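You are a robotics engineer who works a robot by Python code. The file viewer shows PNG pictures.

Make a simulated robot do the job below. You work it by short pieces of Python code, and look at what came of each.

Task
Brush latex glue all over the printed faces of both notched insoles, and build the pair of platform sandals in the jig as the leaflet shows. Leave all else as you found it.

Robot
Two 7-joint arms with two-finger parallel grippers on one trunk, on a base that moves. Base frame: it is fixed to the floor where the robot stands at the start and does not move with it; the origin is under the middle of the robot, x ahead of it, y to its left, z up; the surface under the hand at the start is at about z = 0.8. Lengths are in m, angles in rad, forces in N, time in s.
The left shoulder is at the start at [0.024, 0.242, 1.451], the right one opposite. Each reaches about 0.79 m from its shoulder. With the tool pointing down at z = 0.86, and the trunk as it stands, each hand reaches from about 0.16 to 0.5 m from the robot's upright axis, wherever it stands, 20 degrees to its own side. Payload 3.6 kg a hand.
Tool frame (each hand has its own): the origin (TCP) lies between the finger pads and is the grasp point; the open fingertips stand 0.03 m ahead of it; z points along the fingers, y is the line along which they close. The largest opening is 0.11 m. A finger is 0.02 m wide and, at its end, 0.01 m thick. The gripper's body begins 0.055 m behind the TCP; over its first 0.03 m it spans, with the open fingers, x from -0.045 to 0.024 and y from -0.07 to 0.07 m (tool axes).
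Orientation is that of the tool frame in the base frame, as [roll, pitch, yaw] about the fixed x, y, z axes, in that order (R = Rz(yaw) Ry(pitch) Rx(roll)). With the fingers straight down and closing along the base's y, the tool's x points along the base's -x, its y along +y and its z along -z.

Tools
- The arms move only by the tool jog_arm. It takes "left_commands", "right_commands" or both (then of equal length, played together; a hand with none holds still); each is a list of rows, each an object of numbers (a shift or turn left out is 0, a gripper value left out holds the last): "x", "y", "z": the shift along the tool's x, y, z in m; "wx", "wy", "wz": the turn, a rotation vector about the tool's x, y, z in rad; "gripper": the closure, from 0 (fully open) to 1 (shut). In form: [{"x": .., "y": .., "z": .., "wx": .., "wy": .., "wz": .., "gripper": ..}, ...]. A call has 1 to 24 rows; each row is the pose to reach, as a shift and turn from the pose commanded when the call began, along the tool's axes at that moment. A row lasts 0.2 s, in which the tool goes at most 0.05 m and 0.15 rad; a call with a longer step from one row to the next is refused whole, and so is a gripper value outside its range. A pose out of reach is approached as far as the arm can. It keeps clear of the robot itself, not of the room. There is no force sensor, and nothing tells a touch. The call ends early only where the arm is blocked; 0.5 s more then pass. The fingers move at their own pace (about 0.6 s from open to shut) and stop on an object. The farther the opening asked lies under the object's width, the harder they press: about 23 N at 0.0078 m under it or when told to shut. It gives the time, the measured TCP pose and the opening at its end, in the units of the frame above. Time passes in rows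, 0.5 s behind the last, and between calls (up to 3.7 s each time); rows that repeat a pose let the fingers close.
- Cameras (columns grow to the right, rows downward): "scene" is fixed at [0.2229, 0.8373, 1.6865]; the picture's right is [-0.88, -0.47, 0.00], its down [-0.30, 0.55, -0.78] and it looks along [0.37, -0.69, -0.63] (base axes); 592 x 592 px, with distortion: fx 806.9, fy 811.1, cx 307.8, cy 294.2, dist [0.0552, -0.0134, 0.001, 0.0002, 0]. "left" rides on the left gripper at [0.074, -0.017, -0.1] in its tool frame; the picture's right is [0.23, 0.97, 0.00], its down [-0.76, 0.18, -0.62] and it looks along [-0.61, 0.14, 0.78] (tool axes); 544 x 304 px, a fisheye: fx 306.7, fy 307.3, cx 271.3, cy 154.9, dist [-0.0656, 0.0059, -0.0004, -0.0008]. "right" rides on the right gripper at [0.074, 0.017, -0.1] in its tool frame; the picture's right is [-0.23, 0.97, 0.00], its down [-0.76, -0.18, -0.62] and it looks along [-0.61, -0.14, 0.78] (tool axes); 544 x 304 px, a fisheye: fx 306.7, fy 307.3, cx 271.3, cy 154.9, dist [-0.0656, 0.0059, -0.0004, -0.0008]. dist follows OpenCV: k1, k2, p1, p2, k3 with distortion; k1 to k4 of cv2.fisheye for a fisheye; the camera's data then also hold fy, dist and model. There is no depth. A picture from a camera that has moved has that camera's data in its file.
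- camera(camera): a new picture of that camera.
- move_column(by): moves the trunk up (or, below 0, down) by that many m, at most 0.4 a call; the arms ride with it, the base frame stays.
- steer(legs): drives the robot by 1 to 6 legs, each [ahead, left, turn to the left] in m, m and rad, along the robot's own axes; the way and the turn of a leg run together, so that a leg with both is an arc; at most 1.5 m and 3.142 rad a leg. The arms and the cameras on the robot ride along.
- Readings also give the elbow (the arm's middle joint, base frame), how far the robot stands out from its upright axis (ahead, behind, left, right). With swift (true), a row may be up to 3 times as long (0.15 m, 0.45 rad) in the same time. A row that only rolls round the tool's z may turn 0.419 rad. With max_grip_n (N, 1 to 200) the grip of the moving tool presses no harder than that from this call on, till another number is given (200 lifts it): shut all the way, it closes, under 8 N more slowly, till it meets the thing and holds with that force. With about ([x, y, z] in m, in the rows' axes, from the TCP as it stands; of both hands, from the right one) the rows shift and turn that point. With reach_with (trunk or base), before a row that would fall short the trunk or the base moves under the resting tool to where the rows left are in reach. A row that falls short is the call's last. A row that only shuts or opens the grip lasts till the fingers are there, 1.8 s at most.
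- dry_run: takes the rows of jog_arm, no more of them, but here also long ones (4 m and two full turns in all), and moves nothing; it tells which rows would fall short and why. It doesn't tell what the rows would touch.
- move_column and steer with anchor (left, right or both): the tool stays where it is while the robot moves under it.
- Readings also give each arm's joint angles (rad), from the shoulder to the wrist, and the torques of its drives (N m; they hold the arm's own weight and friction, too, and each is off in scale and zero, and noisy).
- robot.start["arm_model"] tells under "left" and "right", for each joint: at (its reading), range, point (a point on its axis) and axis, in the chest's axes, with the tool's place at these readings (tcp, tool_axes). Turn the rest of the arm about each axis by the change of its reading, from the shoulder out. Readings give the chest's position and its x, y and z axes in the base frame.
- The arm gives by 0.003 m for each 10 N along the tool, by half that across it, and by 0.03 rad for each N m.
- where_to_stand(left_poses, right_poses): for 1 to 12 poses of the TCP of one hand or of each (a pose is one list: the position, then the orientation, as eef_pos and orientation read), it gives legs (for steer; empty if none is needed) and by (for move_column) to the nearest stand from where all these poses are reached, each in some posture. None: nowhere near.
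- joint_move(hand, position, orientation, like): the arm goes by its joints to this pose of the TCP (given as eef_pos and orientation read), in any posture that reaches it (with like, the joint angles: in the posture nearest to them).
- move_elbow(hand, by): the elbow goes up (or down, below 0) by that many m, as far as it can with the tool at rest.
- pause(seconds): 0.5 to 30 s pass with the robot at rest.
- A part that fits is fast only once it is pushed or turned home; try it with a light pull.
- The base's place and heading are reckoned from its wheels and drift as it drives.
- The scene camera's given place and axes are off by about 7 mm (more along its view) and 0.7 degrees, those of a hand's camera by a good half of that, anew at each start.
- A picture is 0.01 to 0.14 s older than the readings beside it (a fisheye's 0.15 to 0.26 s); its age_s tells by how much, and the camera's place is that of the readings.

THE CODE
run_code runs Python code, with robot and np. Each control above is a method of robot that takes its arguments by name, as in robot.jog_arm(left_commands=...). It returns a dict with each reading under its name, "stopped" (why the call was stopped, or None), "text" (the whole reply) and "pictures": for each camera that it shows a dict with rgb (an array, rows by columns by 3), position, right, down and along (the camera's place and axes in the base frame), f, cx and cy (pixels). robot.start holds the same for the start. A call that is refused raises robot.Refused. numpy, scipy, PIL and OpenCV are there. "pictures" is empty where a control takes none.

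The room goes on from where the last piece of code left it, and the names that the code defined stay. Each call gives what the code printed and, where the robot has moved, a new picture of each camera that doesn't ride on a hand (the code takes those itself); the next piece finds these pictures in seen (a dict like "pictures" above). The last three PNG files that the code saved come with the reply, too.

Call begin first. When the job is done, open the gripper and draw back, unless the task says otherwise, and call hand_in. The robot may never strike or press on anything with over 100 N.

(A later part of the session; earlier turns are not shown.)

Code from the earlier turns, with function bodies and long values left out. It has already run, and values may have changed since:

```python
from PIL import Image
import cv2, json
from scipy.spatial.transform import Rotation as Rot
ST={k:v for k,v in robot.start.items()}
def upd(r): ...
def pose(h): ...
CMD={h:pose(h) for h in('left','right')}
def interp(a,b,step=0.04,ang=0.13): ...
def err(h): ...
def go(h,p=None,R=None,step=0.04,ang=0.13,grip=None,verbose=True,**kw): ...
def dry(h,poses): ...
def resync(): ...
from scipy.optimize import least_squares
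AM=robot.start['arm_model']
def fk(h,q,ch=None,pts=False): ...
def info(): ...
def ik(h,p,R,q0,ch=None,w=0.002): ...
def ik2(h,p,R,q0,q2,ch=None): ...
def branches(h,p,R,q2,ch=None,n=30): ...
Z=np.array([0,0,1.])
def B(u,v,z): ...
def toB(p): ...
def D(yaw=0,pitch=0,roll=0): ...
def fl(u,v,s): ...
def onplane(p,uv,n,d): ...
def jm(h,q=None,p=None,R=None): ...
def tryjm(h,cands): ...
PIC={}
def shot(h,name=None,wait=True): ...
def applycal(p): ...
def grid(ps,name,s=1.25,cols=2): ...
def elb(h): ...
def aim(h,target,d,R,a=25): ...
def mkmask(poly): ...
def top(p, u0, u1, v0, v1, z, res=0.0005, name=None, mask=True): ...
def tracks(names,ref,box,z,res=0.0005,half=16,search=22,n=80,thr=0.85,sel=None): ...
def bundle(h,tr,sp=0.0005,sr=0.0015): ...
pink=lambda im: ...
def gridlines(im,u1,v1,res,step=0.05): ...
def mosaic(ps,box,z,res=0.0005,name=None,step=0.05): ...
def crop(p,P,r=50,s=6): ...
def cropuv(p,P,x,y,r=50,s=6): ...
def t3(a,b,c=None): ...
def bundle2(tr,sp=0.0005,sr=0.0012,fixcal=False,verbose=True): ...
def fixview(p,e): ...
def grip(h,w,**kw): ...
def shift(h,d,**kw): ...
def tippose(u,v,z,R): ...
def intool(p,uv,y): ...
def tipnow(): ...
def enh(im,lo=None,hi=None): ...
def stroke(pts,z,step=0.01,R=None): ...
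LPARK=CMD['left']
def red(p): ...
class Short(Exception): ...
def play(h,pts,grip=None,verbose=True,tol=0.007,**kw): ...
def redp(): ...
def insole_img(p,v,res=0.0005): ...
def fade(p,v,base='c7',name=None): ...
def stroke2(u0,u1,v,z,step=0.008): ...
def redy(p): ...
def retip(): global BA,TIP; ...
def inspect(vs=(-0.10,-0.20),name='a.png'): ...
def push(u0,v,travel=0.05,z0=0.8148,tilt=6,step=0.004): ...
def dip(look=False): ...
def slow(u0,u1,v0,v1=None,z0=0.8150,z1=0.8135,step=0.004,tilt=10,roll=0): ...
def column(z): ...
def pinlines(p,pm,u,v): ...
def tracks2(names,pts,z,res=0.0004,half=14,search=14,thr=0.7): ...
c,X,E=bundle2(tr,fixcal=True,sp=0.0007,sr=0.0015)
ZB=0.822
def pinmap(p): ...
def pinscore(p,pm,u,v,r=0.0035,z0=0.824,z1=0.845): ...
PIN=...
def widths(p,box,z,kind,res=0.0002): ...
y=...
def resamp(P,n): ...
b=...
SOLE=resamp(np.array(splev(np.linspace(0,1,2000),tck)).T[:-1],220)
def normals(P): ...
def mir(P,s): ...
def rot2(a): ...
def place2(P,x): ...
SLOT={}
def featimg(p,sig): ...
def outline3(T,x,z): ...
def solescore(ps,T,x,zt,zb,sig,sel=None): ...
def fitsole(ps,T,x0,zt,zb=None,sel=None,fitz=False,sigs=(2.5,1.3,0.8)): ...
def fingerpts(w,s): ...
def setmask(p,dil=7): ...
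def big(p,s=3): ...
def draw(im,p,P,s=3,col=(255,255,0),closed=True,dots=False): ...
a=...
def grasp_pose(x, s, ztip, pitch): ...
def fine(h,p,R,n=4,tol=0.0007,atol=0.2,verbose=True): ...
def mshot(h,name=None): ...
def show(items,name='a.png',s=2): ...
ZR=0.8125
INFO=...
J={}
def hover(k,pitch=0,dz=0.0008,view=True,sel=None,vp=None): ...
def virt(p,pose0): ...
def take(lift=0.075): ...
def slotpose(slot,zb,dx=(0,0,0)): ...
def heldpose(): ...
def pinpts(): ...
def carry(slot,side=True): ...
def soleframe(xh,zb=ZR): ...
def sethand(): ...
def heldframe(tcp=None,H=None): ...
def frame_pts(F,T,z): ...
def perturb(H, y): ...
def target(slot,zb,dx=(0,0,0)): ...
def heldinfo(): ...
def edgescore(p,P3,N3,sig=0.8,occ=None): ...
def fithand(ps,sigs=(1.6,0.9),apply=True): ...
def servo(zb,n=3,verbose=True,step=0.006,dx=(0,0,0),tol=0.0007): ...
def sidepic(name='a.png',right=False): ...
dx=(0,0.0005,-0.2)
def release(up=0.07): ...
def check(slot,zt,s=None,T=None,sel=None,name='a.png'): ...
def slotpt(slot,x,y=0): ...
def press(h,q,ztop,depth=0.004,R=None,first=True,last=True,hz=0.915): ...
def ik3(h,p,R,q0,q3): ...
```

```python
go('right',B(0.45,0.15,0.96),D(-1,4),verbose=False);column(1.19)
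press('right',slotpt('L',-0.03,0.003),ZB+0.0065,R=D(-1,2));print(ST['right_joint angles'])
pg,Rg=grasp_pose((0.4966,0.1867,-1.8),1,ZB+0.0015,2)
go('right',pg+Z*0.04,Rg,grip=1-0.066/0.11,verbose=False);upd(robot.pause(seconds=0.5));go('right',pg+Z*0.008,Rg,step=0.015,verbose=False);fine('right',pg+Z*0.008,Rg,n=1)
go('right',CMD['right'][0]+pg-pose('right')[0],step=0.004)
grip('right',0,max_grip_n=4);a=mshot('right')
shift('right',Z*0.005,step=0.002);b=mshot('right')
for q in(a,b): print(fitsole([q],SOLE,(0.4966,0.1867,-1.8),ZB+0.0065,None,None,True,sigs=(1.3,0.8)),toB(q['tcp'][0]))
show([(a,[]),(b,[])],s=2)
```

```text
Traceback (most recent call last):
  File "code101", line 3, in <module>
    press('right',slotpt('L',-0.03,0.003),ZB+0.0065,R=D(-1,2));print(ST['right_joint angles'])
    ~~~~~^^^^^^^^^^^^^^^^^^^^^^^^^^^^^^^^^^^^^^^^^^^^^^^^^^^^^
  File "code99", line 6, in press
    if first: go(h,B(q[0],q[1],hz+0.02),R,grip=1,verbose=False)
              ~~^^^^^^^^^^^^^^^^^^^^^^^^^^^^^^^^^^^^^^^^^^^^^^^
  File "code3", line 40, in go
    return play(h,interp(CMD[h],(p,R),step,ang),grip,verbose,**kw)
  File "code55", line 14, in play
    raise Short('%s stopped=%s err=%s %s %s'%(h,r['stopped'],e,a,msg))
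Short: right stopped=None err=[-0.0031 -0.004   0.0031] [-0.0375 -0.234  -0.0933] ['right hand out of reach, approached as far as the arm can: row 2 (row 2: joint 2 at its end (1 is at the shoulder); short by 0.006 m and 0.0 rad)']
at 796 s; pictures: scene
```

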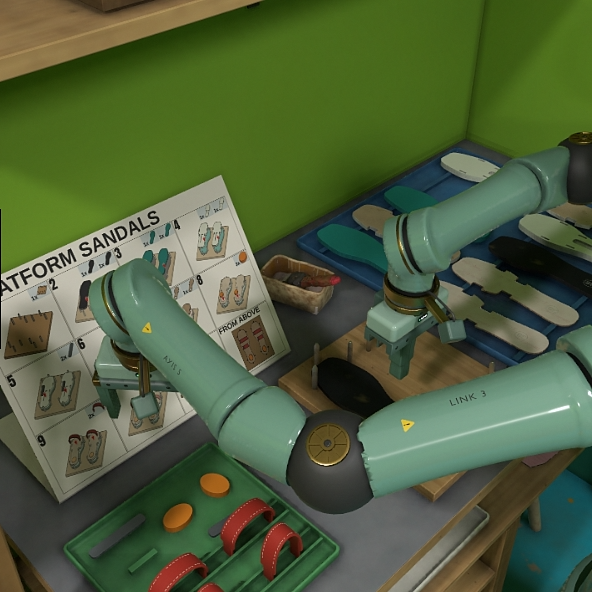

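```python
go('right',B(0.45,0.10,0.98),D(-1,0),grip=0,verbose=False);go('left',B(0.58,0.42,0.97),D(-50,10),verbose=False)
r=upd(robot.steer(legs=[[0,0,0.122]]));resync();print(r['stopped']);info()
views=[('m1',B(0.54,0.12,0.945),D(0,-5)),('m2',B(0.46,0.12,1.03),D(0,-10)),('m3',B(0.42,0.11,0.945),D(0,-15)),('m4',B(0.44,0.0,0.95),D(70,0))]
for n,p,R in views:
    t=dry('right',[(p,R)])
    if not t.startswith('every'): print(n,t);continue
    go('right',p,R,verbose=False);mshot('right',n);print(ST['right_joint angles'])
def offsets(p,pts,z=ZB,res=0.0004,half=14,search=25):
    out=[]
    for (u,v),ref in pts:
        w=(half+search+1)*res;G=[]
        for q in(PIC[ref],p):
            im,ok=top(q,u-w-res,u+w,v-w-res,v+w,z,res);g=np.log(im[...,0].astype(np.float32)+5);G.append((cv2.GaussianBlur(g,(0,0),1.2)-cv2.GaussianBlur(g,(0,0),6),ok))
        c=half+search+1
        if not G[0][1][c-half:c+half+1,c-half:c+half+1].all() or G[1][1].mean()<0.95: continue
        s=cv2.matchTemplate(G[1][0],G[0][0][c-half:c+half+1,c-half:c+half+1],cv2.TM_CCOEFF_NORMED);j,i=np.unravel_index(s.argmax(),s.shape)
        if s.max()<0.7 or min(i,j)==0 or max(i,j)>=min(s.shape)-1: continue
        di=0.5*(s[j,i-1]-s[j,i+1])/(s[j,i-1]-2*s[j,i]+s[j,i+1]);dj=0.5*(s[j-1,i]-s[j+1,i])/(s[j-1,i]-2*s[j,i]+s[j+1,i])
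        out.append((u,v,-(j+dj-search-1)*res,-(i+di-search-1)*res))
    return np.array(out).reshape(-1,4)
JP=[((0.6274,0.1085),'k1'),((0.5659,0.1363),'k1'),((0.5558,0.1284),'k1'),((0.5932,0.0391),'k1'),((0.5289,0.1224),'k1'),((0.4082,0.0501),'k4'),((0.3736,0.1085),'k4'),((0.349,0.08),'k4'),((0.349,0.067),'k4'),((0.349,0.053),'k4'),((0.352,0.183),'k4'),((0.3384,0.0049),'k4'),((0.636,-0.001),'j4'),((0.640,0.248),'j4')]
for n,_,_ in views:
    if n in PIC: print(n);print(np.round(offsets(PIC[n],JP)*1000,1))
```

```text
None
{'left_joint angles': [1.126, 1.126, -0.84, 1.543, 2.044, -1.948, 0.094], 'left_elbow': [0.3508, 0.451, 1.1161], 'right_joint angles': [1.635, -0.103, -1.541, 1.539, 2.133, -1.965, 2.283], 'right_elbow': [0.4008, -0.2616, 1.1629], 'trunk travel left (down, up)': [-0.303, 0.46], 'robot x, y, heading': [0.0549, -0.0152, -0.177], 'stands out': [0.572, 0.327, 0.584, 0.299], 'chest position': [0.1081, -0.0241, 1.1898], 'chest axes': [[0.974, -0.174, -0.1451], [0.1757, 0.9844, -0.0011], [0.143, -0.0244, 0.9894]]}
[1.545, -0.072, -1.492, 1.141, 2.101, -1.96, 1.95]
[1.723, -0.009, -1.484, 1.457, 2.424, -2.033, 2.269]
[1.52, 0.028, -1.536, 1.569, 2.253, -1.923, 2.269]
[1.347, 0.356, -1.346, 2.019, 2.1, -2.248, 1.285]
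m1
[[627.4 108.5  -1.3   3. ]
 [555.8 128.4  -1.5   2.8]
 [593.2  39.1  -1.3   2.8]
 [528.9 122.4  -1.5   2.7]]
m2
[[627.4 108.5  -1.6   2.8]
 [565.9 136.3  -1.8   2.5]
 [555.8 128.4  -1.9   2.7]
 [593.2  39.1  -1.5   2.9]
 [528.9 122.4  -1.7   2.8]
 [408.2  50.1  -0.    0.6]]
m3
[[408.2  50.1   0.1   1.8]
 [373.6 108.5   0.1   2.1]
 [349.   53.    0.1   1.8]
 [338.4   4.9   0.3   1.6]]
m4
[[627.4 108.5  -1.1   2.9]
 [555.8 128.4  -1.3   2.7]
 [528.9 122.4  -1.2   2.8]
 [349.   53.    0.1   1.2]]
at 808 s; pictures: scene
```

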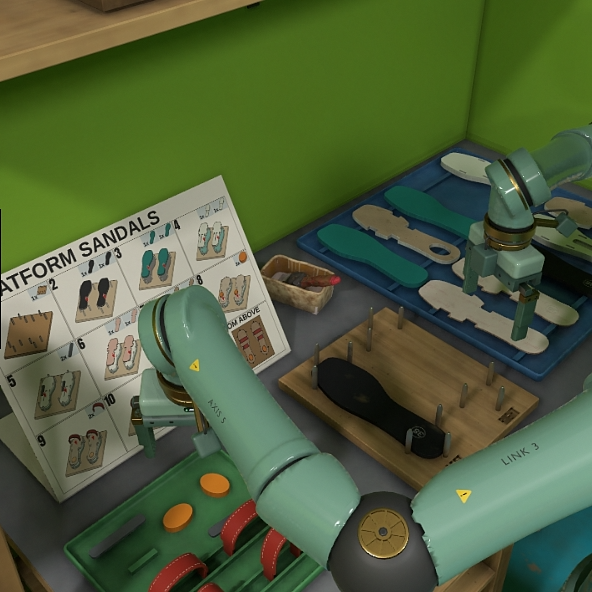

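```python
for k in E: fixview(PIC[k],E[k])
PIN0=dict(PIN);SLOT0={k:v.copy() for k,v in SLOT.items()}
def relocate(ps):
    global PIN,SLOT
    O=np.vstack([offsets(p,JP) for p in ps]);c=np.array([0.494,0.126])
    f=lambda x:((O[:,:2]-c)@rot2(x[2]).T+c+x[:2]-O[:,:2]-O[:,2:]).ravel()
    r=least_squares(f,[0,0,0.],loss='soft_l1',f_scale=0.0004,x_scale=[1e-3,1e-3,0.3]);x=r.x
    print('jig shift mm',x[:2]*1000,'deg',x[2],'n',len(O),'rms',r.fun.std()*1000)
    tf=lambda q:(np.array(q[:2])-c)@rot2(x[2]).T+c+x[:2]
    PIN={k:tuple(tf(v)) for k,v in PIN0.items()};SLOT={k:np.r_[tf(v),v[2]+x[2]] for k,v in SLOT0.items()};print(SLOT)
relocate([PIC[k] for k in('m1','m2','m3','m4')])
XL=fitsole([PIC[k] for k in('m1','m2','m3')],SOLE,SLOT['L'],ZB+0.0065,None,sigs=(1.3,0.8))[0];print(XL)
go('right',B(0.45,0.12,0.96),D(0,0),verbose=False)
press('right',slotpt('L',-0.01,0.003),ZB+0.0065);print(ST['right_joint angles'])
pg,Rg=grasp_pose(XL,1,ZB+0.0015,0)
go('right',pg+Z*0.04,Rg,grip=1-0.066/0.11,verbose=False);upd(robot.pause(seconds=0.5));go('right',pg+Z*0.008,Rg,step=0.015,verbose=False);fine('right',pg+Z*0.008,Rg,n=1)
go('right',CMD['right'][0]+pg-pose('right')[0],step=0.004)
grip('right',0,max_grip_n=4);a=mshot('right')
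shift('right',Z*0.006,step=0.002);b=mshot('right')
for q in(a,b): print(fitsole([q],SOLE,XL,ZB+0.0065,None,None,True,sigs=(1.3,0.8)),toB(q['tcp'][0]))
show([(a,[]),(b,[])],s=2)
```

```text
jig shift mm [0.2841 1.4536] deg -0.03272746626160009 n 19 rms 0.285150994687803
{'L': array([ 0.4953,  0.1888, -1.0955]), 'R': array([ 0.4933,  0.066 , -1.0562])}
[ 0.4947  0.1881 -1.6177]
press: tip z 0.828 expected 0.8285 give mm 3.5
[1.497, -0.258, -1.492, 1.131, 1.958, -1.951, 2.138]
right fine [0.4637 0.1915 0.861 ] [-0.1 -0.3 -0.5] [-0.13 -0.35  0.15] 1
right at [0.4655 0.1909 0.8557] err [ 0.  -0.6  1.2] [ 0.04 -0.03  0.02] w 0.0656 t 820.3
right width 0.0505 None
right at [0.4656 0.1923 0.8603] err [ 0.1  0.8 -0.2] [ 0.08  0.13 -0.03] w 0.0505 t 823.8
(array([ 0.4968,  0.1882, -1.3294,  0.8263]), np.float64(0.33618712425231934)) [0.4654 0.1913 0.8554]
(array([ 0.4946,  0.1884, -1.567 ,  0.8297]), np.float64(0.19752883911132812)) [0.4656 0.1925 0.8603]
at 824 s; pictures: scene, a.png
```

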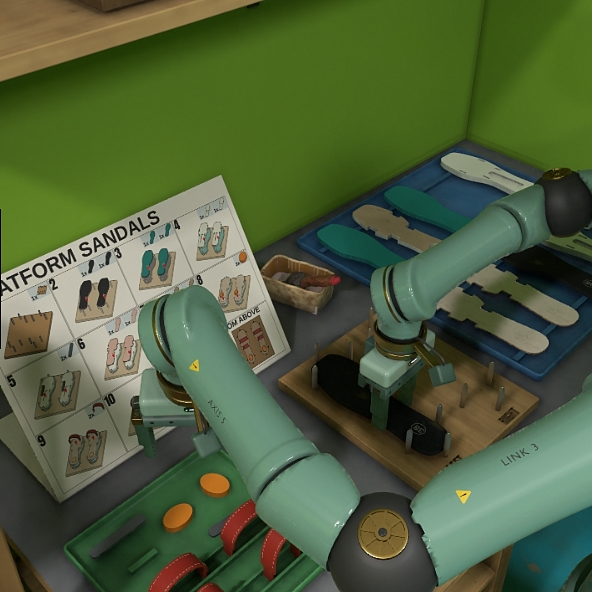

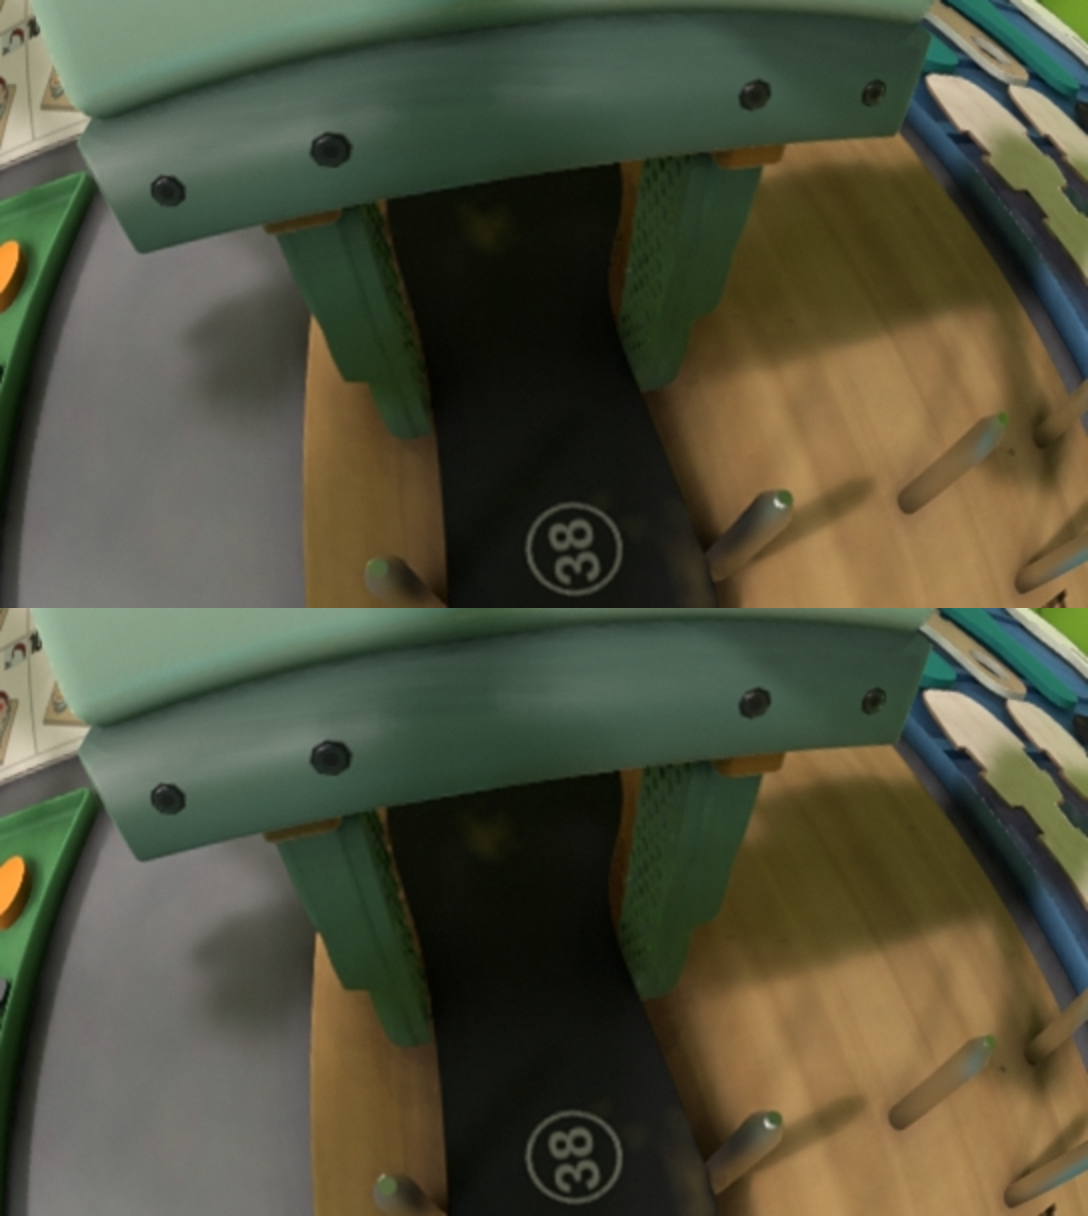

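```python
go('right',CMD['right'][0]-Z*0.0055,Rot.from_euler('z',0.4,degrees=True)*CMD['right'][1],step=0.003)
grip('right',0.066,max_grip_n=30);shift('right',Z*0.02,step=0.01,verbose=False);shift('right',Z*0.08,verbose=False)
column(1.24)
go('right',B(0.47,-0.10,0.98),D(0,0),verbose=False);print(elb('right'),ST['right_joint angles'])
p,R=B(0.44,-0.28,0.985),D(0,-2);q,e=ik('right',p,R,np.array(ST['right_joint angles']));print(q,toB(fk('right',q,pts=True)[2][3]))
p,R=B(0.47,-0.495,0.85),D(0,0);q,e=ik('right',p,R,q);print(q,toB(fk('right',q,pts=True)[2][3]))
```

```text
right at [0.4652 0.1906 0.8553] err [-0.3 -0.9  0.3] [ 0.18 -0.01 -0.03] w 0.0507 t 825.0
right width 0.0657 None
[ 0.4088 -0.3822  1.1738] [1.403, 0.684, -1.491, 2.047, 1.963, -1.927, 2.08]
[ 1.3371  1.2994 -1.4317  2.2399  1.9816 -1.8088  1.6136] [ 0.2792 -0.5141  1.2063]
[ 1.0665  1.4404 -1.5497  1.581   1.793  -1.1617  0.5922] [ 0.2317 -0.532   1.2003]
at 831 s; pictures: scene
```

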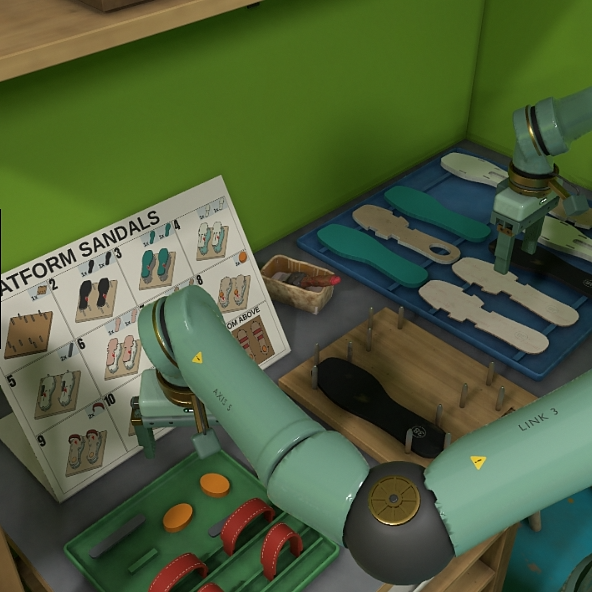

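```python
def elbow(h,by_):
    r=upd(robot.move_elbow(hand=h,by=float(by_)))
    e,a=err(h)
    if np.linalg.norm(e)>0.004: CMD[h]=pose(h)
    print('elbow',elb(h),ST[h+'_joint angles'])
def guarded(p,R,lim=-0.495):
    for a in interp(CMD['right'],(p,R),0.06,0.3):
        go('right',*a,verbose=False)
        if elb('right')[1]<lim:
            elbow('right',-0.04)
            if elb('right')[1]<lim-0.025: raise Short('elbow near the wall %s'%elb('right'))
elbow('right',-0.07)
vp=(B(0.44,-0.28,0.97),D(0,-5))
guarded(*vp);print(elb('right'),ST['right_joint angles'])
hover('black2',0,vp=vp)
```

```text
elbow [ 0.3922 -0.3715  1.1039] [1.114, 0.623, -1.143, 2.049, 2.044, -2.313, 2.231]
elbow [ 0.2667 -0.4943  1.1009] [0.574, 1.07, -0.543, 2.194, 2.147, -2.363, 1.833]
[ 0.2667 -0.4943  1.1009] [0.574, 1.07, -0.543, 2.194, 2.147, -2.363, 1.833]
right width 0.11 None
view fit [ 0.5042 -0.2998  0.7382] 1.1206010580062866 other hand 0.7871150374412537 elbow [ 0.2654 -0.4886  1.1047]
right fine [ 0.4735 -0.3027  0.8649] [ 0.3  0.3 -0.4] [-0.1  -0.11  0.09] 2
near fit [ 0.504  -0.2986  0.5415] 0.5014858245849609 elbow [ 0.224  -0.4524  1.0249]
at 842 s; pictures: scene, a.png
```

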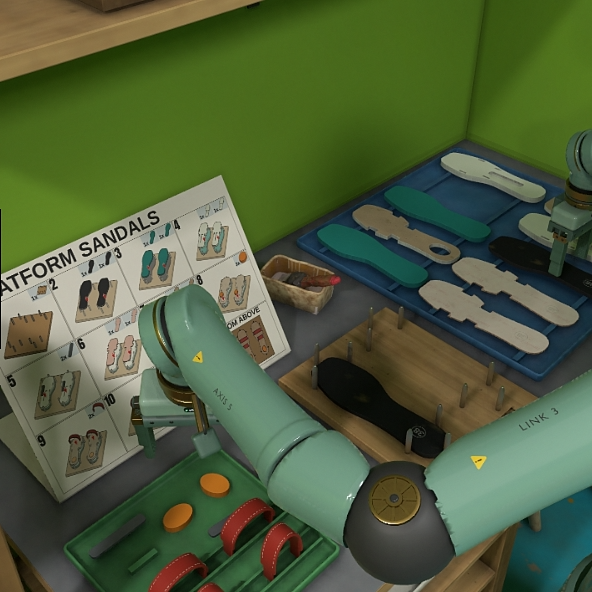

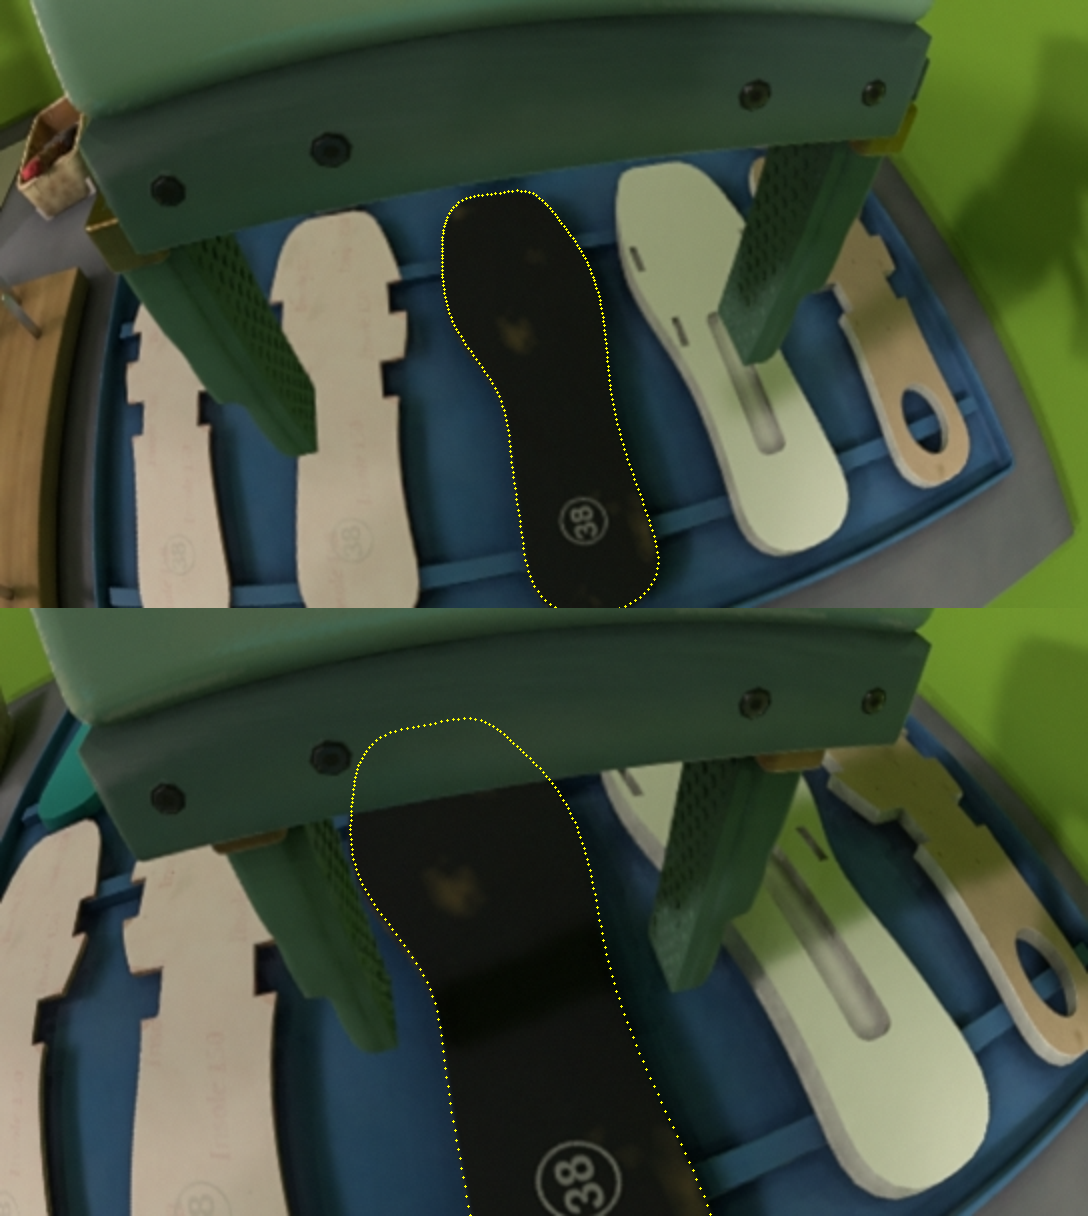

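```python
def take(lift=0.085):
    pg,Rg=grasp_pose(J['x2'],J['s'],ZR+J['dz'],J['pitch'])
    pm,Rm=pose('right');d=pg-pm
    go('right',CMD['right'][0]+d+Z*0.004,step=0.01,verbose=False)
    go('right',CMD['right'][0]+(pg-pose('right')[0]),step=0.004,verbose=False);fine('right',pg,Rg,n=2,tol=0.0008,atol=0.5)
    w=grip('right',0.0,max_grip_n=30)
    p=mshot('right');J['g']=pose('right')
    x3,sc=fitsole([p],J['T'],J['x2'],ZR+J['th'],None,J['sel'],sigs=(1.3,0.9));print('closed fit',x3,'before',J['x2'],'tip z',J['g'][0][2]-0.03)
    x3[0]=0.5*(x3[0]+J['x2'][0]);J['xh']=x3;sethand()
    shift('right',Z*0.012,step=0.006,verbose=False);shift('right',Z*(lift-0.012),step=0.025,verbose=False)
    if abs(ST['right_gripper_width']-0.0505)>0.003: raise Short('width %s'%ST['right_gripper_width'])
def lwatch(slot): return B(0.485,SLOT[slot][1]+0.18,0.945),D(-88,22)
def carry(slot,trunk=None):
    J['slot']=slot;p,R=target(slot,0.882)
    pm=CMD['right'][0];go('right',np.r_[pm[:2],max(pm[2],p[2]+0.025)],verbose=False)
    go('left',*lwatch(slot),verbose=False)
    if trunk:
        go('right',B(0.52,-0.10,p[2]+0.025),R,verbose=False);column(trunk)
    t=dry('right',[(p+Z*0.025,R),(p-Z*0.05,R)])
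    if not t.startswith('every'): print(t)
    go('right',p+Z*0.025,R,verbose=False);go('right',p,R,step=0.0125,verbose=False)
    q=mshot('left');q['rt']=pose('right');r_=mshot('right');r_['rt']=pose('right')
    y=fithand([q],apply=False,sigs=(3,1.6,0.9));J['H']=perturb(J['H'],y*[0,0,0,1]);fithand([r_],apply=False)
    show([(a,[frame_pts(heldframe(),J['T'],J['th'])[0][::2],pinpts()]) for a in(q,r_)]);print(heldinfo(),ST['right_joint angles'])
take();carry('R')
```

```text
right fine [ 0.4728 -0.3017  0.8433] [-0.2 -0.   0. ] [-0.05 -0.17  0.11] 1
right width 0.0502 None
closed fit [ 0.5041 -0.2979  0.6121] before [ 0.504  -0.2986  0.5415] tip z 0.8131999999999999
in-hand change [-0.62 -1.31 -0.42 -0.02] [np.int64(193)]
in-hand change [-0.02  0.14  0.55 -0.65] [np.int64(44)]
[ 0.4953  0.0654  0.8824 -1.0494 -0.2459 -0.0176] [0.981, 0.099, -1.183, 1.618, 1.714, -2.316, 2.332]
at 854 s; pictures: scene, a.png
```

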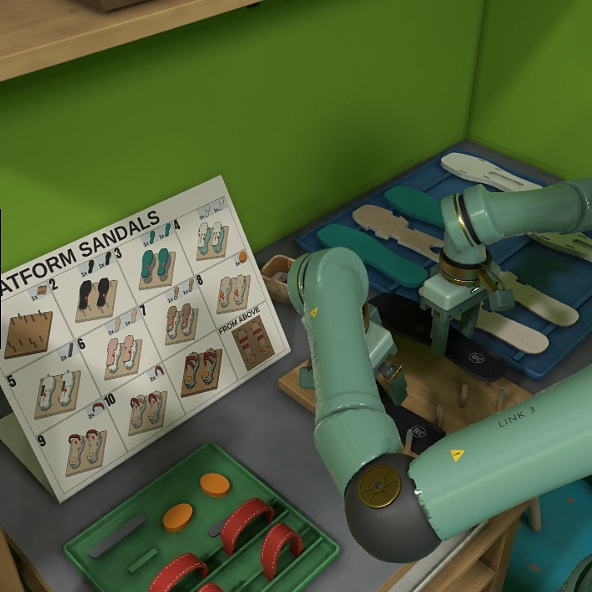

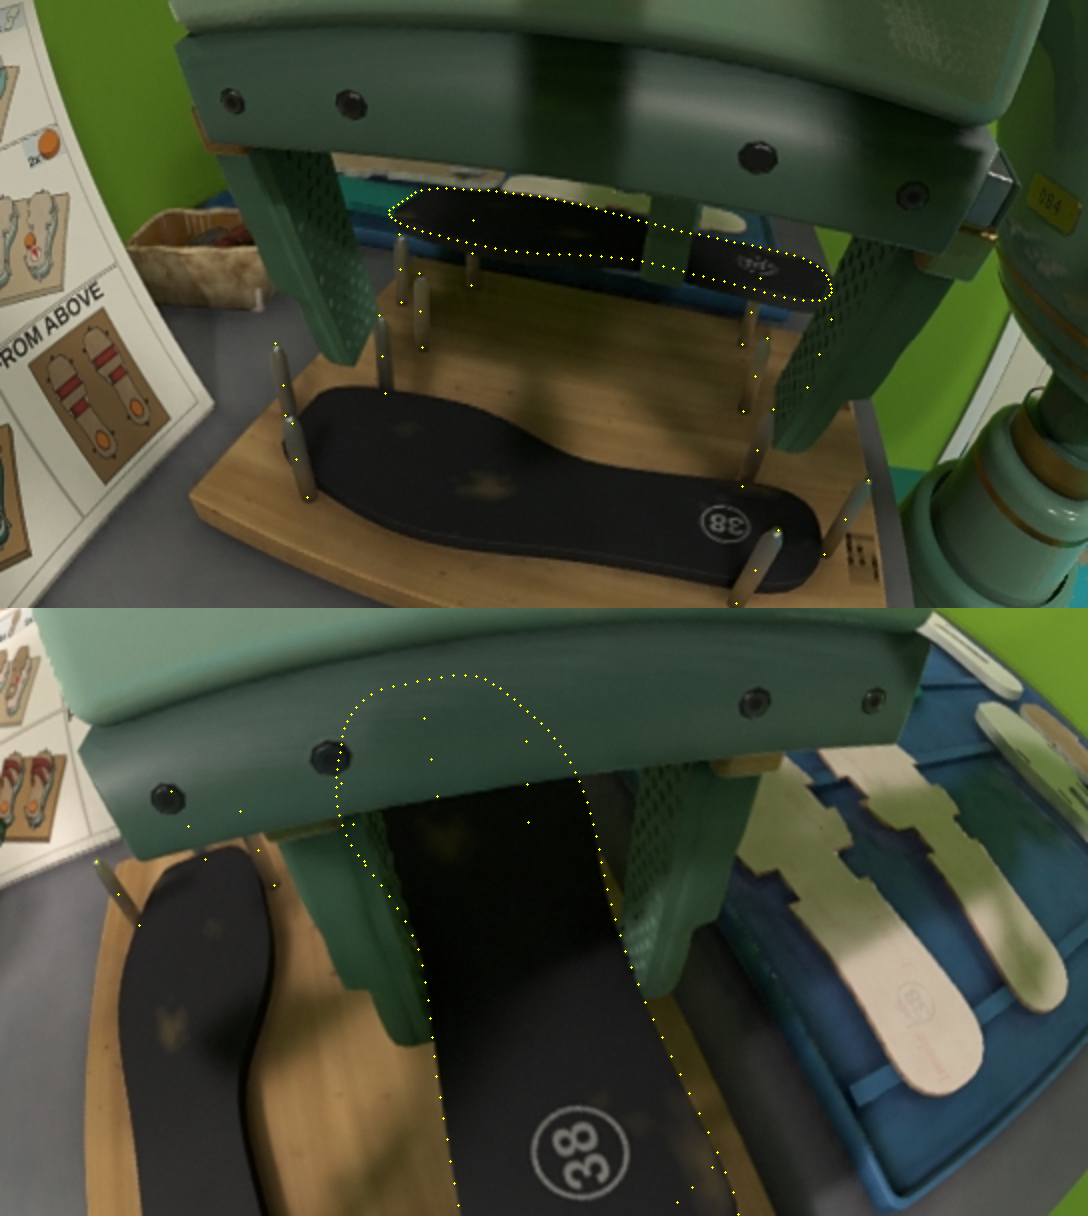

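```python
def setdown(zs,drop=0.001):
    servo(0.874);servo(0.860,n=1,step=0.004)
    q=mshot('left');q['rt']=pose('right');y=fithand([q],apply=False)
    if abs(y[3])>1.5: show([(q,[frame_pts(heldframe(),J['T'],J['th'])[0][::2]])]);raise Short('tilted at the pins')
    if zs<0.852: servo(zs+0.006,n=1)
    servo(zs+drop,n=1,step=0.003,tol=0.001)
    q=mshot('left');q['rt']=pose('right');fithand([q],apply=False)
    release();J['lastq']=q
def check(slot,zt,sel=None,name='a.png'):
    s=1 if slot=='L' else -1;T=mir(SOLE,s)
    go('right',B(0.425,SLOT[slot][1]-0.0,1.0),D(0,-8),grip=0,verbose=False);p=mshot('right','chk')
    x,sc=fitsole([p],T,SLOT[slot],zt,None,sel,sigs=(1.3,0.8));print('placed',x,'slot',SLOT[slot],sc)
    q=mshot('left')
    show([(p,[outline3(T,x,zt)[0][::3],pinpts()]),(q,[outline3(T,x,zt)[0][::5]])],name,s=2);return x
setdown(ZB);check('R',ZB+0.0065)
```

```text
held [ 0.4926  0.0673  0.8738 -1.05    0.1276  0.3559] slot [ 0.4933  0.066  -1.0562] arm err [ 1.   0.9 -0.9]
held [ 0.4941  0.0641  0.8596 -1.2788 -0.0262  0.1143] slot [ 0.4933  0.066  -1.0562] arm err [ 1.1 -0.9 -0.4]
in-hand change [-0.03 -1.86 -0.11 -0.06] [np.int64(190)]
held [ 0.4938  0.0652  0.8279 -0.9918 -0.0518 -0.3006] slot [ 0.4933  0.066  -1.0562] arm err [ 2.2 -2.3 -0.9]
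held [ 0.4933  0.0665  0.8262 -0.8775 -0.1317 -0.0088] slot [ 0.4933  0.066  -1.0562] arm err [ 2.  -2.2  5. ]
in-hand change [ 0.42 -0.16  0.89  1.49] [np.int64(180)]
right width 0.0662 None
placed [ 0.4922  0.0652 -0.7613] slot [ 0.4933  0.066  -1.0562] 1.4981157779693604
at 868 s; pictures: scene, a.png
```

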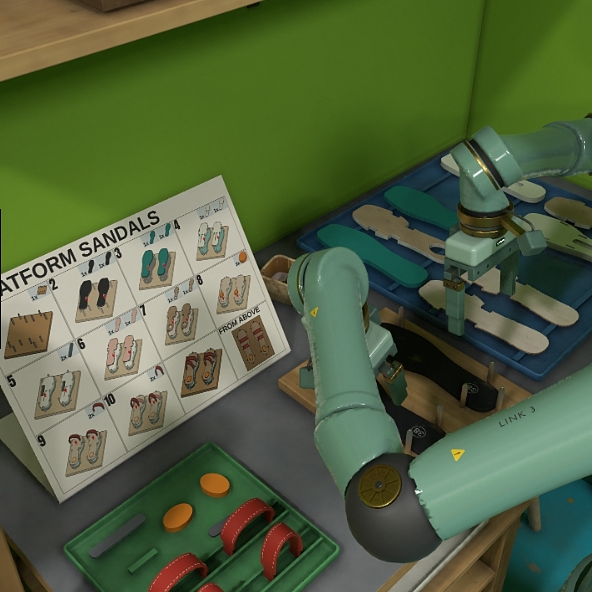

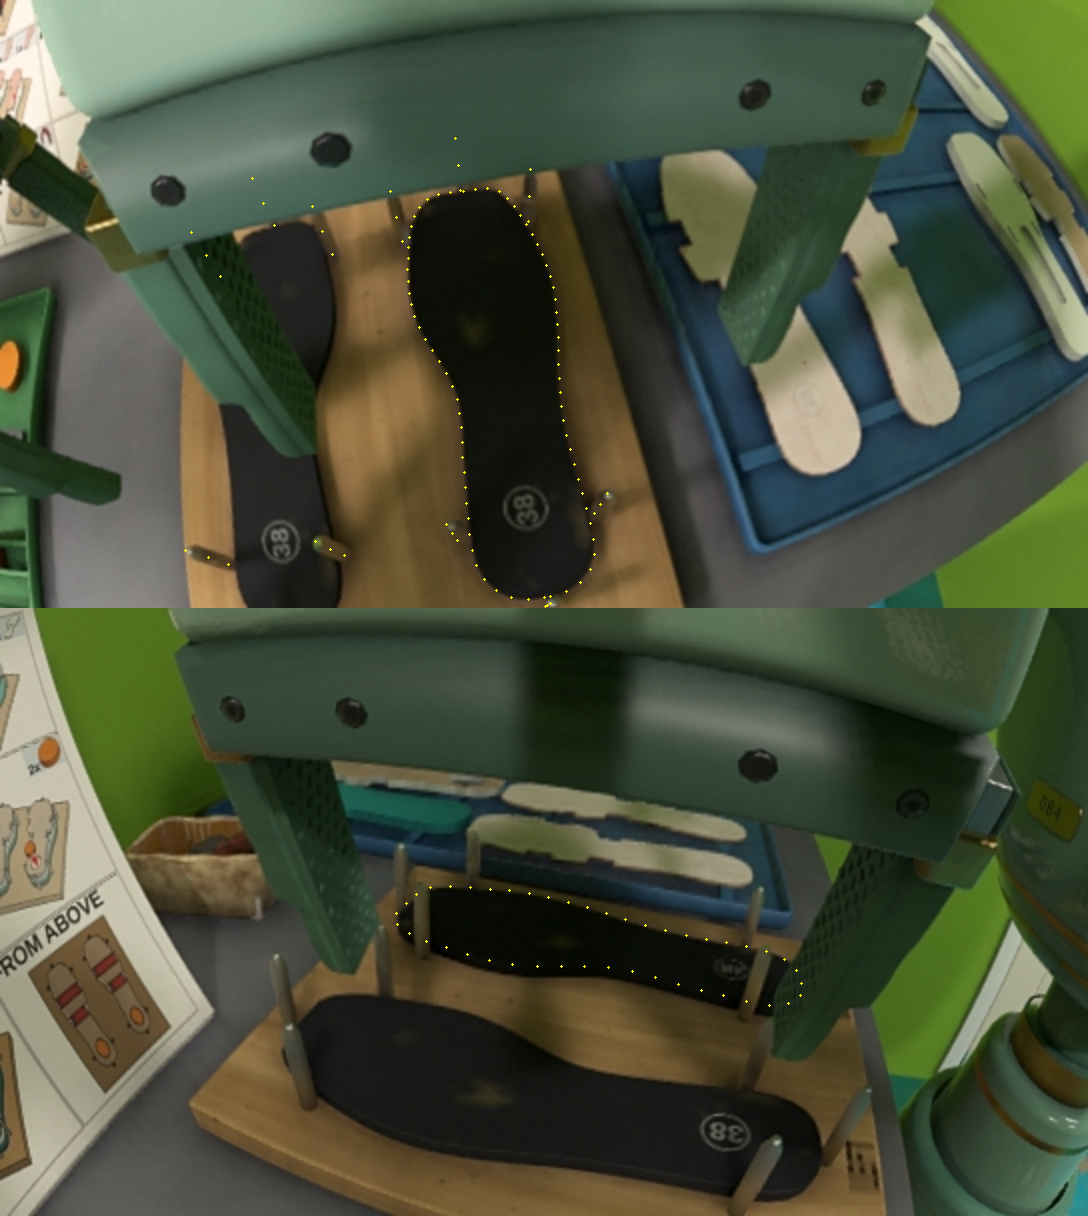

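```python
q=J['lastq'];im=big(q,5);F=heldframe(q['rt'])
draw(im,q,frame_pts(F,J['T'],J['th'])[0][::4],5,dots=True);draw(im,q,frame_pts(F,J['T'],0)[0][::4],5,(255,0,0),dots=True)
pt,Rt=q['rt'];draw(im,q,pt+Rt.apply([[x,0.035,0.03] for x in(-.01,0,.01)]),5,(0,255,255),dots=True)
q2=mshot('left');im2=big(q2,5)
draw(im2,q2,outline3(J['T'],(0.4922,0.0652,-0.76),ZB+0.0065)[0][::4],5,dots=True);draw(im2,q2,outline3(J['T'],(0.4922,0.0652,-0.76),ZB)[0][::4],5,(255,0,0),dots=True)
g=lambda a:(255*(a/255.)**0.6).astype(np.uint8)
Image.fromarray(g(np.vstack([im[620:1080,900:2100],im2[620:1080,900:2100]]))).save('a.png')
```

```text
at 868 s; pictures: scene, a.png
```

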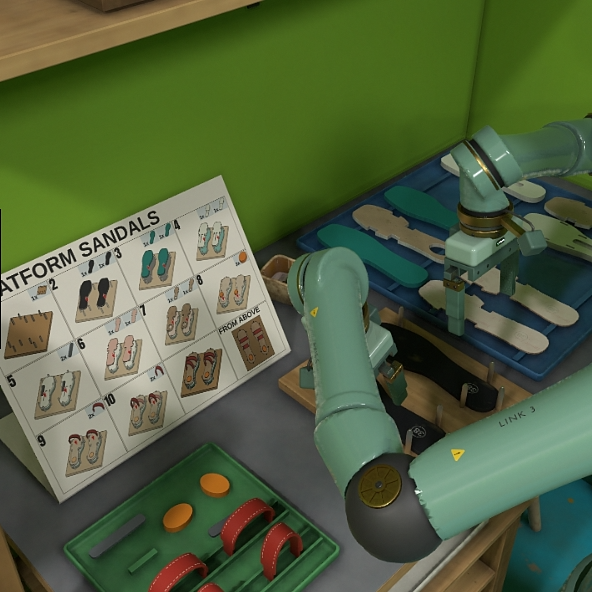

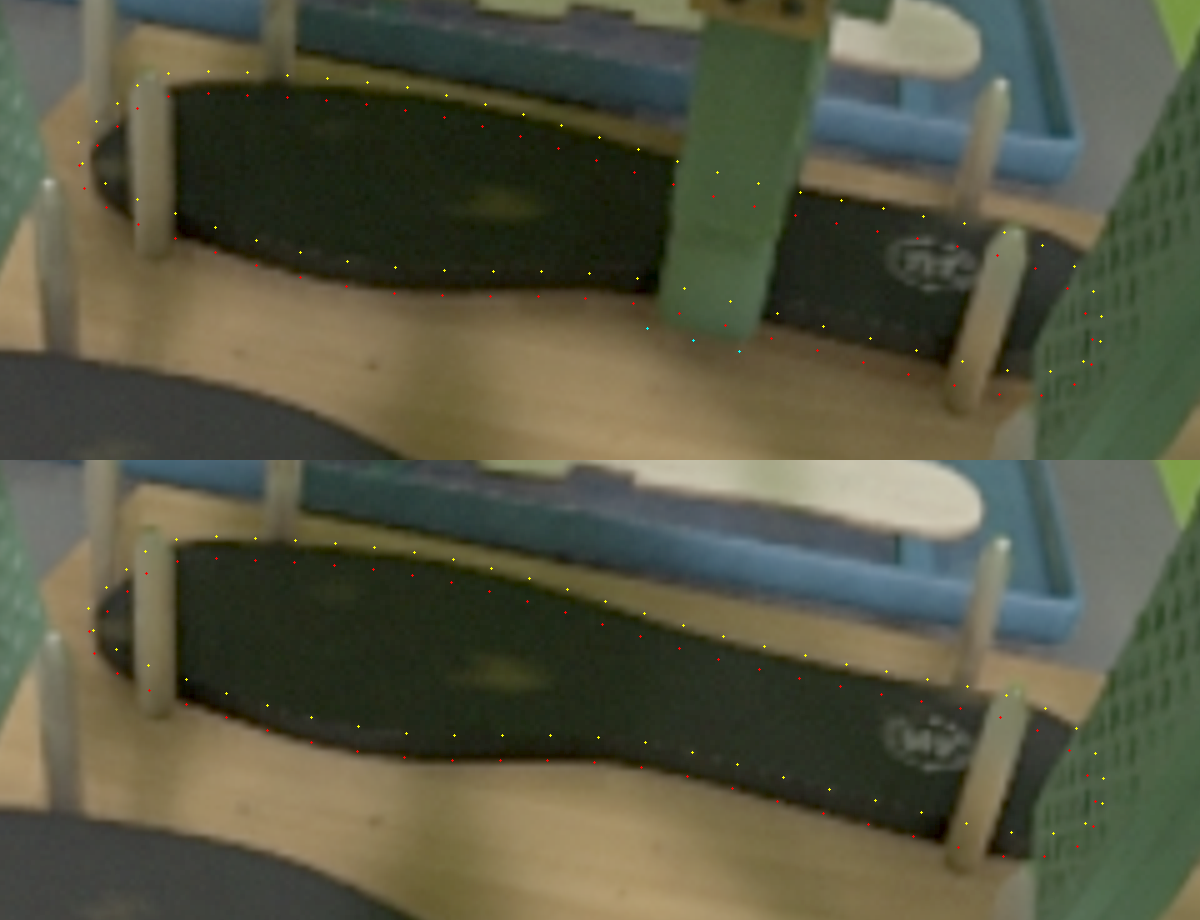

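```python
go('left',B(0.58,0.42,0.97),D(-50,10),verbose=False);LPARK=CMD['left']
press('right',slotpt('R',-0.01,0.003),ZB+0.0065)
go('right',B(0.56,-0.12,0.97),D(0,0),grip=0,verbose=False);column(1.16)
p,R=grasp_pose(INFO['teal2'][2],1,0.813,0);print(dry('right',[(p+Z*0.14,R),(p,R)]))
hover('teal2',0,dz=0.001)
```

```text
press: tip z 0.829 expected 0.8285 give mm 4.5
every row is in reach
right width 0.1101 None
view fit [ 0.7598 -0.2967  0.0428] 1.3003692626953125 other hand 0.8744845390319824 elbow [ 0.4328 -0.3862  1.0957]
right fine [ 0.7294 -0.2952  0.8669] [ 0.6 -1.2  1.4] [ 0.38 -0.03 -0.08] 4
near fit [ 0.7604 -0.2969 -0.0814] 0.7535187602043152 elbow [ 0.4412 -0.3336  1.0512]
at 887 s; pictures: scene, a.png
```

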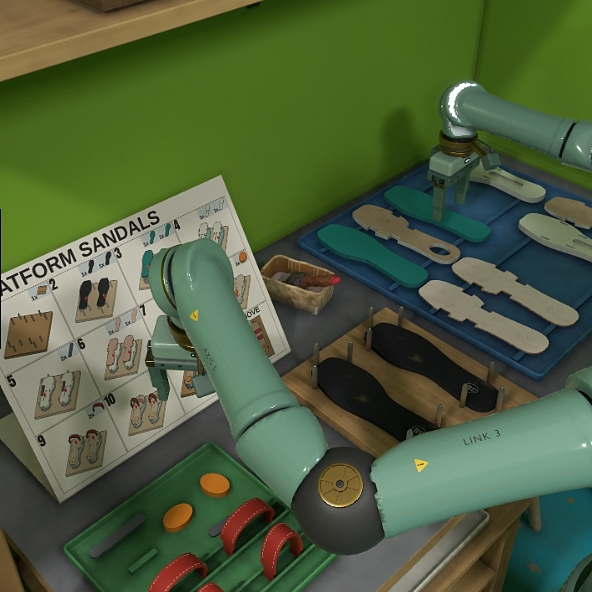

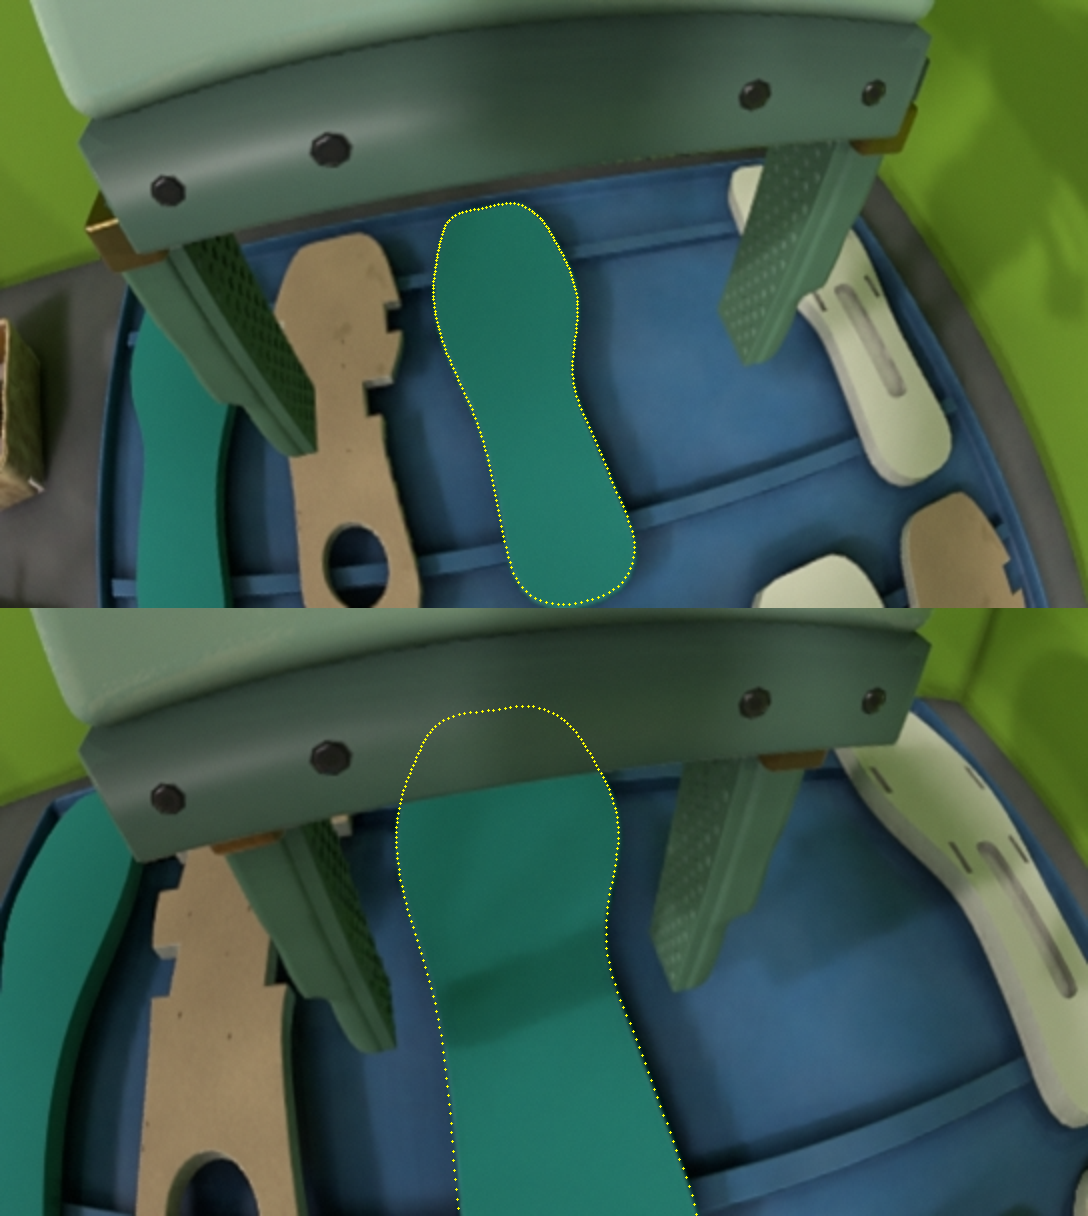

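```python
J['th']=0.010
for k in('teal1','teal2'): INFO[k]=(INFO[k][0],0.010,INFO[k][2])
take();carry('L')
def tq(h='right'): return np.array(ST[h+'_joint torques'])
servo(0.874);servo(0.860,n=1,step=0.004)
q=mshot('left');q['rt']=pose('right');y=fithand([q],apply=False)
if abs(y[3])<1.5:
    servo(0.838,n=1)
    for i in range(6):
        shift('right',-Z*0.002,verbose=False,tol=0.01);print(np.round(heldinfo(),4),np.round(toB(err('right')[0])*1000,1),tq())
        if heldinfo()[2]<0.8295: break
q=sidepic('b.png');fithand([q],apply=False)
```

```text
right fine [ 0.7304 -0.2938  0.845 ] [1.  0.2 1.5] [-0.07 -0.24  0.04] 2
right width 0.0503 None
closed fit [ 0.7598 -0.2959 -0.0435] before [ 0.7604 -0.2969 -0.0814] tip z 0.8146
Traceback (most recent call last):
  File "code110", line 4, in <module>
    take();carry('L')
    ~~~~^^
  File "code106", line 12, in take
    if abs(ST['right_gripper_width']-0.0505)>0.003: raise Short('width %s'%ST['right_gripper_width'])
                                                    ^^^^^^^^^^^^^^^^^^^^^^^^^^^^^^^^^^^^^^^^^^^^^^^^^
Short: width 0.0
at 894 s; pictures: scene
```

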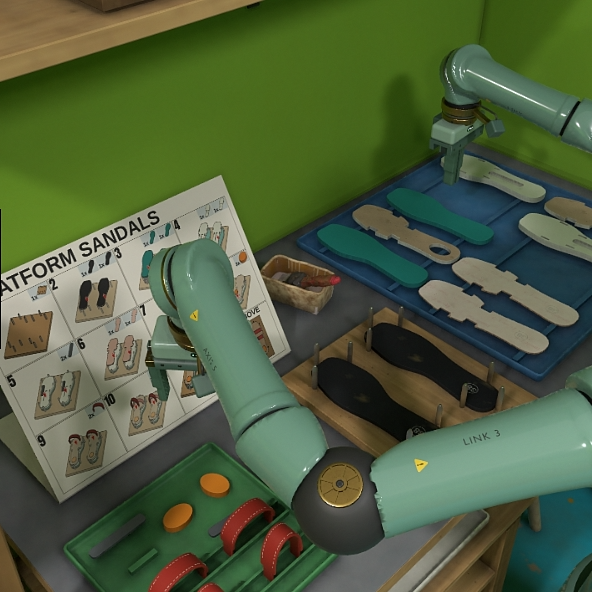

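```python
INFO['teal2']=(1,0.010,(0.750,-0.296,0))
def coarse(p,T,x,z,sel=None):
    best=max(((solescore([p],T,(x[0]+a,x[1]+b,x[2]+c),z,None,2.5,sel),(x[0]+a,x[1]+b,x[2]+c)) for a in np.arange(-0.016,0.017,0.004) for b in np.arange(-0.009,0.01,0.003) for c in(-4,-2,0,2,4)))
    return np.array(best[1])
go('right',B(0.675,-0.281,0.985),D(0,-2),grip=0,verbose=False);upd(robot.pause(seconds=0.5));p=mshot('right')
x=coarse(p,SOLE,INFO['teal2'][2],0.8225);x,sc=fitsole([p],SOLE,x,0.8225,None);print(x,sc);INFO['teal2']=(1,0.010,x)
hover('teal2',0,dz=-0.0035)
def take(lift=0.085,force=30):
    pg,Rg=grasp_pose(J['x2'],J['s'],ZR+J['dz'],J['pitch'])
    pm,Rm=pose('right');d=pg-pm
    go('right',CMD['right'][0]+d+Z*0.004,step=0.01,verbose=False)
    go('right',CMD['right'][0]+(pg-pose('right')[0]),step=0.004,verbose=False);fine('right',pg,Rg,n=2,tol=0.001,atol=0.5)
    w=grip('right',0.0,max_grip_n=force)
    p=mshot('right');J['g']=pose('right');J['pc']=p
    x3,sc=fitsole([p],J['T'],J['x2'],ZR+J['th'],None,J['sel'],sigs=(1.3,0.9));print('closed fit',x3,'before',J['x2'],'tip z',J['g'][0][2]-0.03)
    x3[0]=0.5*(x3[0]+J['x2'][0]);J['xh']=x3;sethand()
    shift('right',Z*0.012,step=0.004,verbose=False);p=mshot('right');p['rt']=pose('right');y=fithand([p],apply=False);print('w',ST['right_gripper_width'])
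    show([(J['pc'],[]),(p,[frame_pts(heldframe(),J['T'],J['th'])[0][::2]])],'b.png')
    if abs(ST['right_gripper_width']-w)>0.001 or abs(y[3])>3: raise Short('slipping')
    shift('right',Z*(lift-0.012),step=0.015,verbose=False)
    if abs(ST['right_gripper_width']-w)>0.001: raise Short('width %s'%ST['right_gripper_width'])
take()
```

```text
[ 0.7475 -0.2931  0.2944] 1.2945795059204102
right width 0.11 None
view fit [ 0.747  -0.2932  0.3198] 1.3327661752700806 other hand 0.8877660632133484 elbow [ 0.4257 -0.3907  1.0934]
right fine [ 0.7165 -0.2911  0.8601] [ 0.5 -0.5 -0.9] [-0.24 -0.31  0.22] 4
near fit [ 0.7483 -0.2934  0.2115] 0.685508668422699 elbow [ 0.4333 -0.3456  1.0356]
right fine [ 0.7166 -0.2904  0.8389] [-0.7  0.2 -0.1] [ 0.2   0.13 -0.31] 2
right width 0.05 None
closed fit [ 0.7492 -0.2927  0.3422] before [ 0.7483 -0.2934  0.2115] tip z 0.8094
in-hand change [-0.33 -0.21  0.35 -2.69] [np.int64(35)]
w 0.05
at 908 s; pictures: scene, a.png, b.png
```

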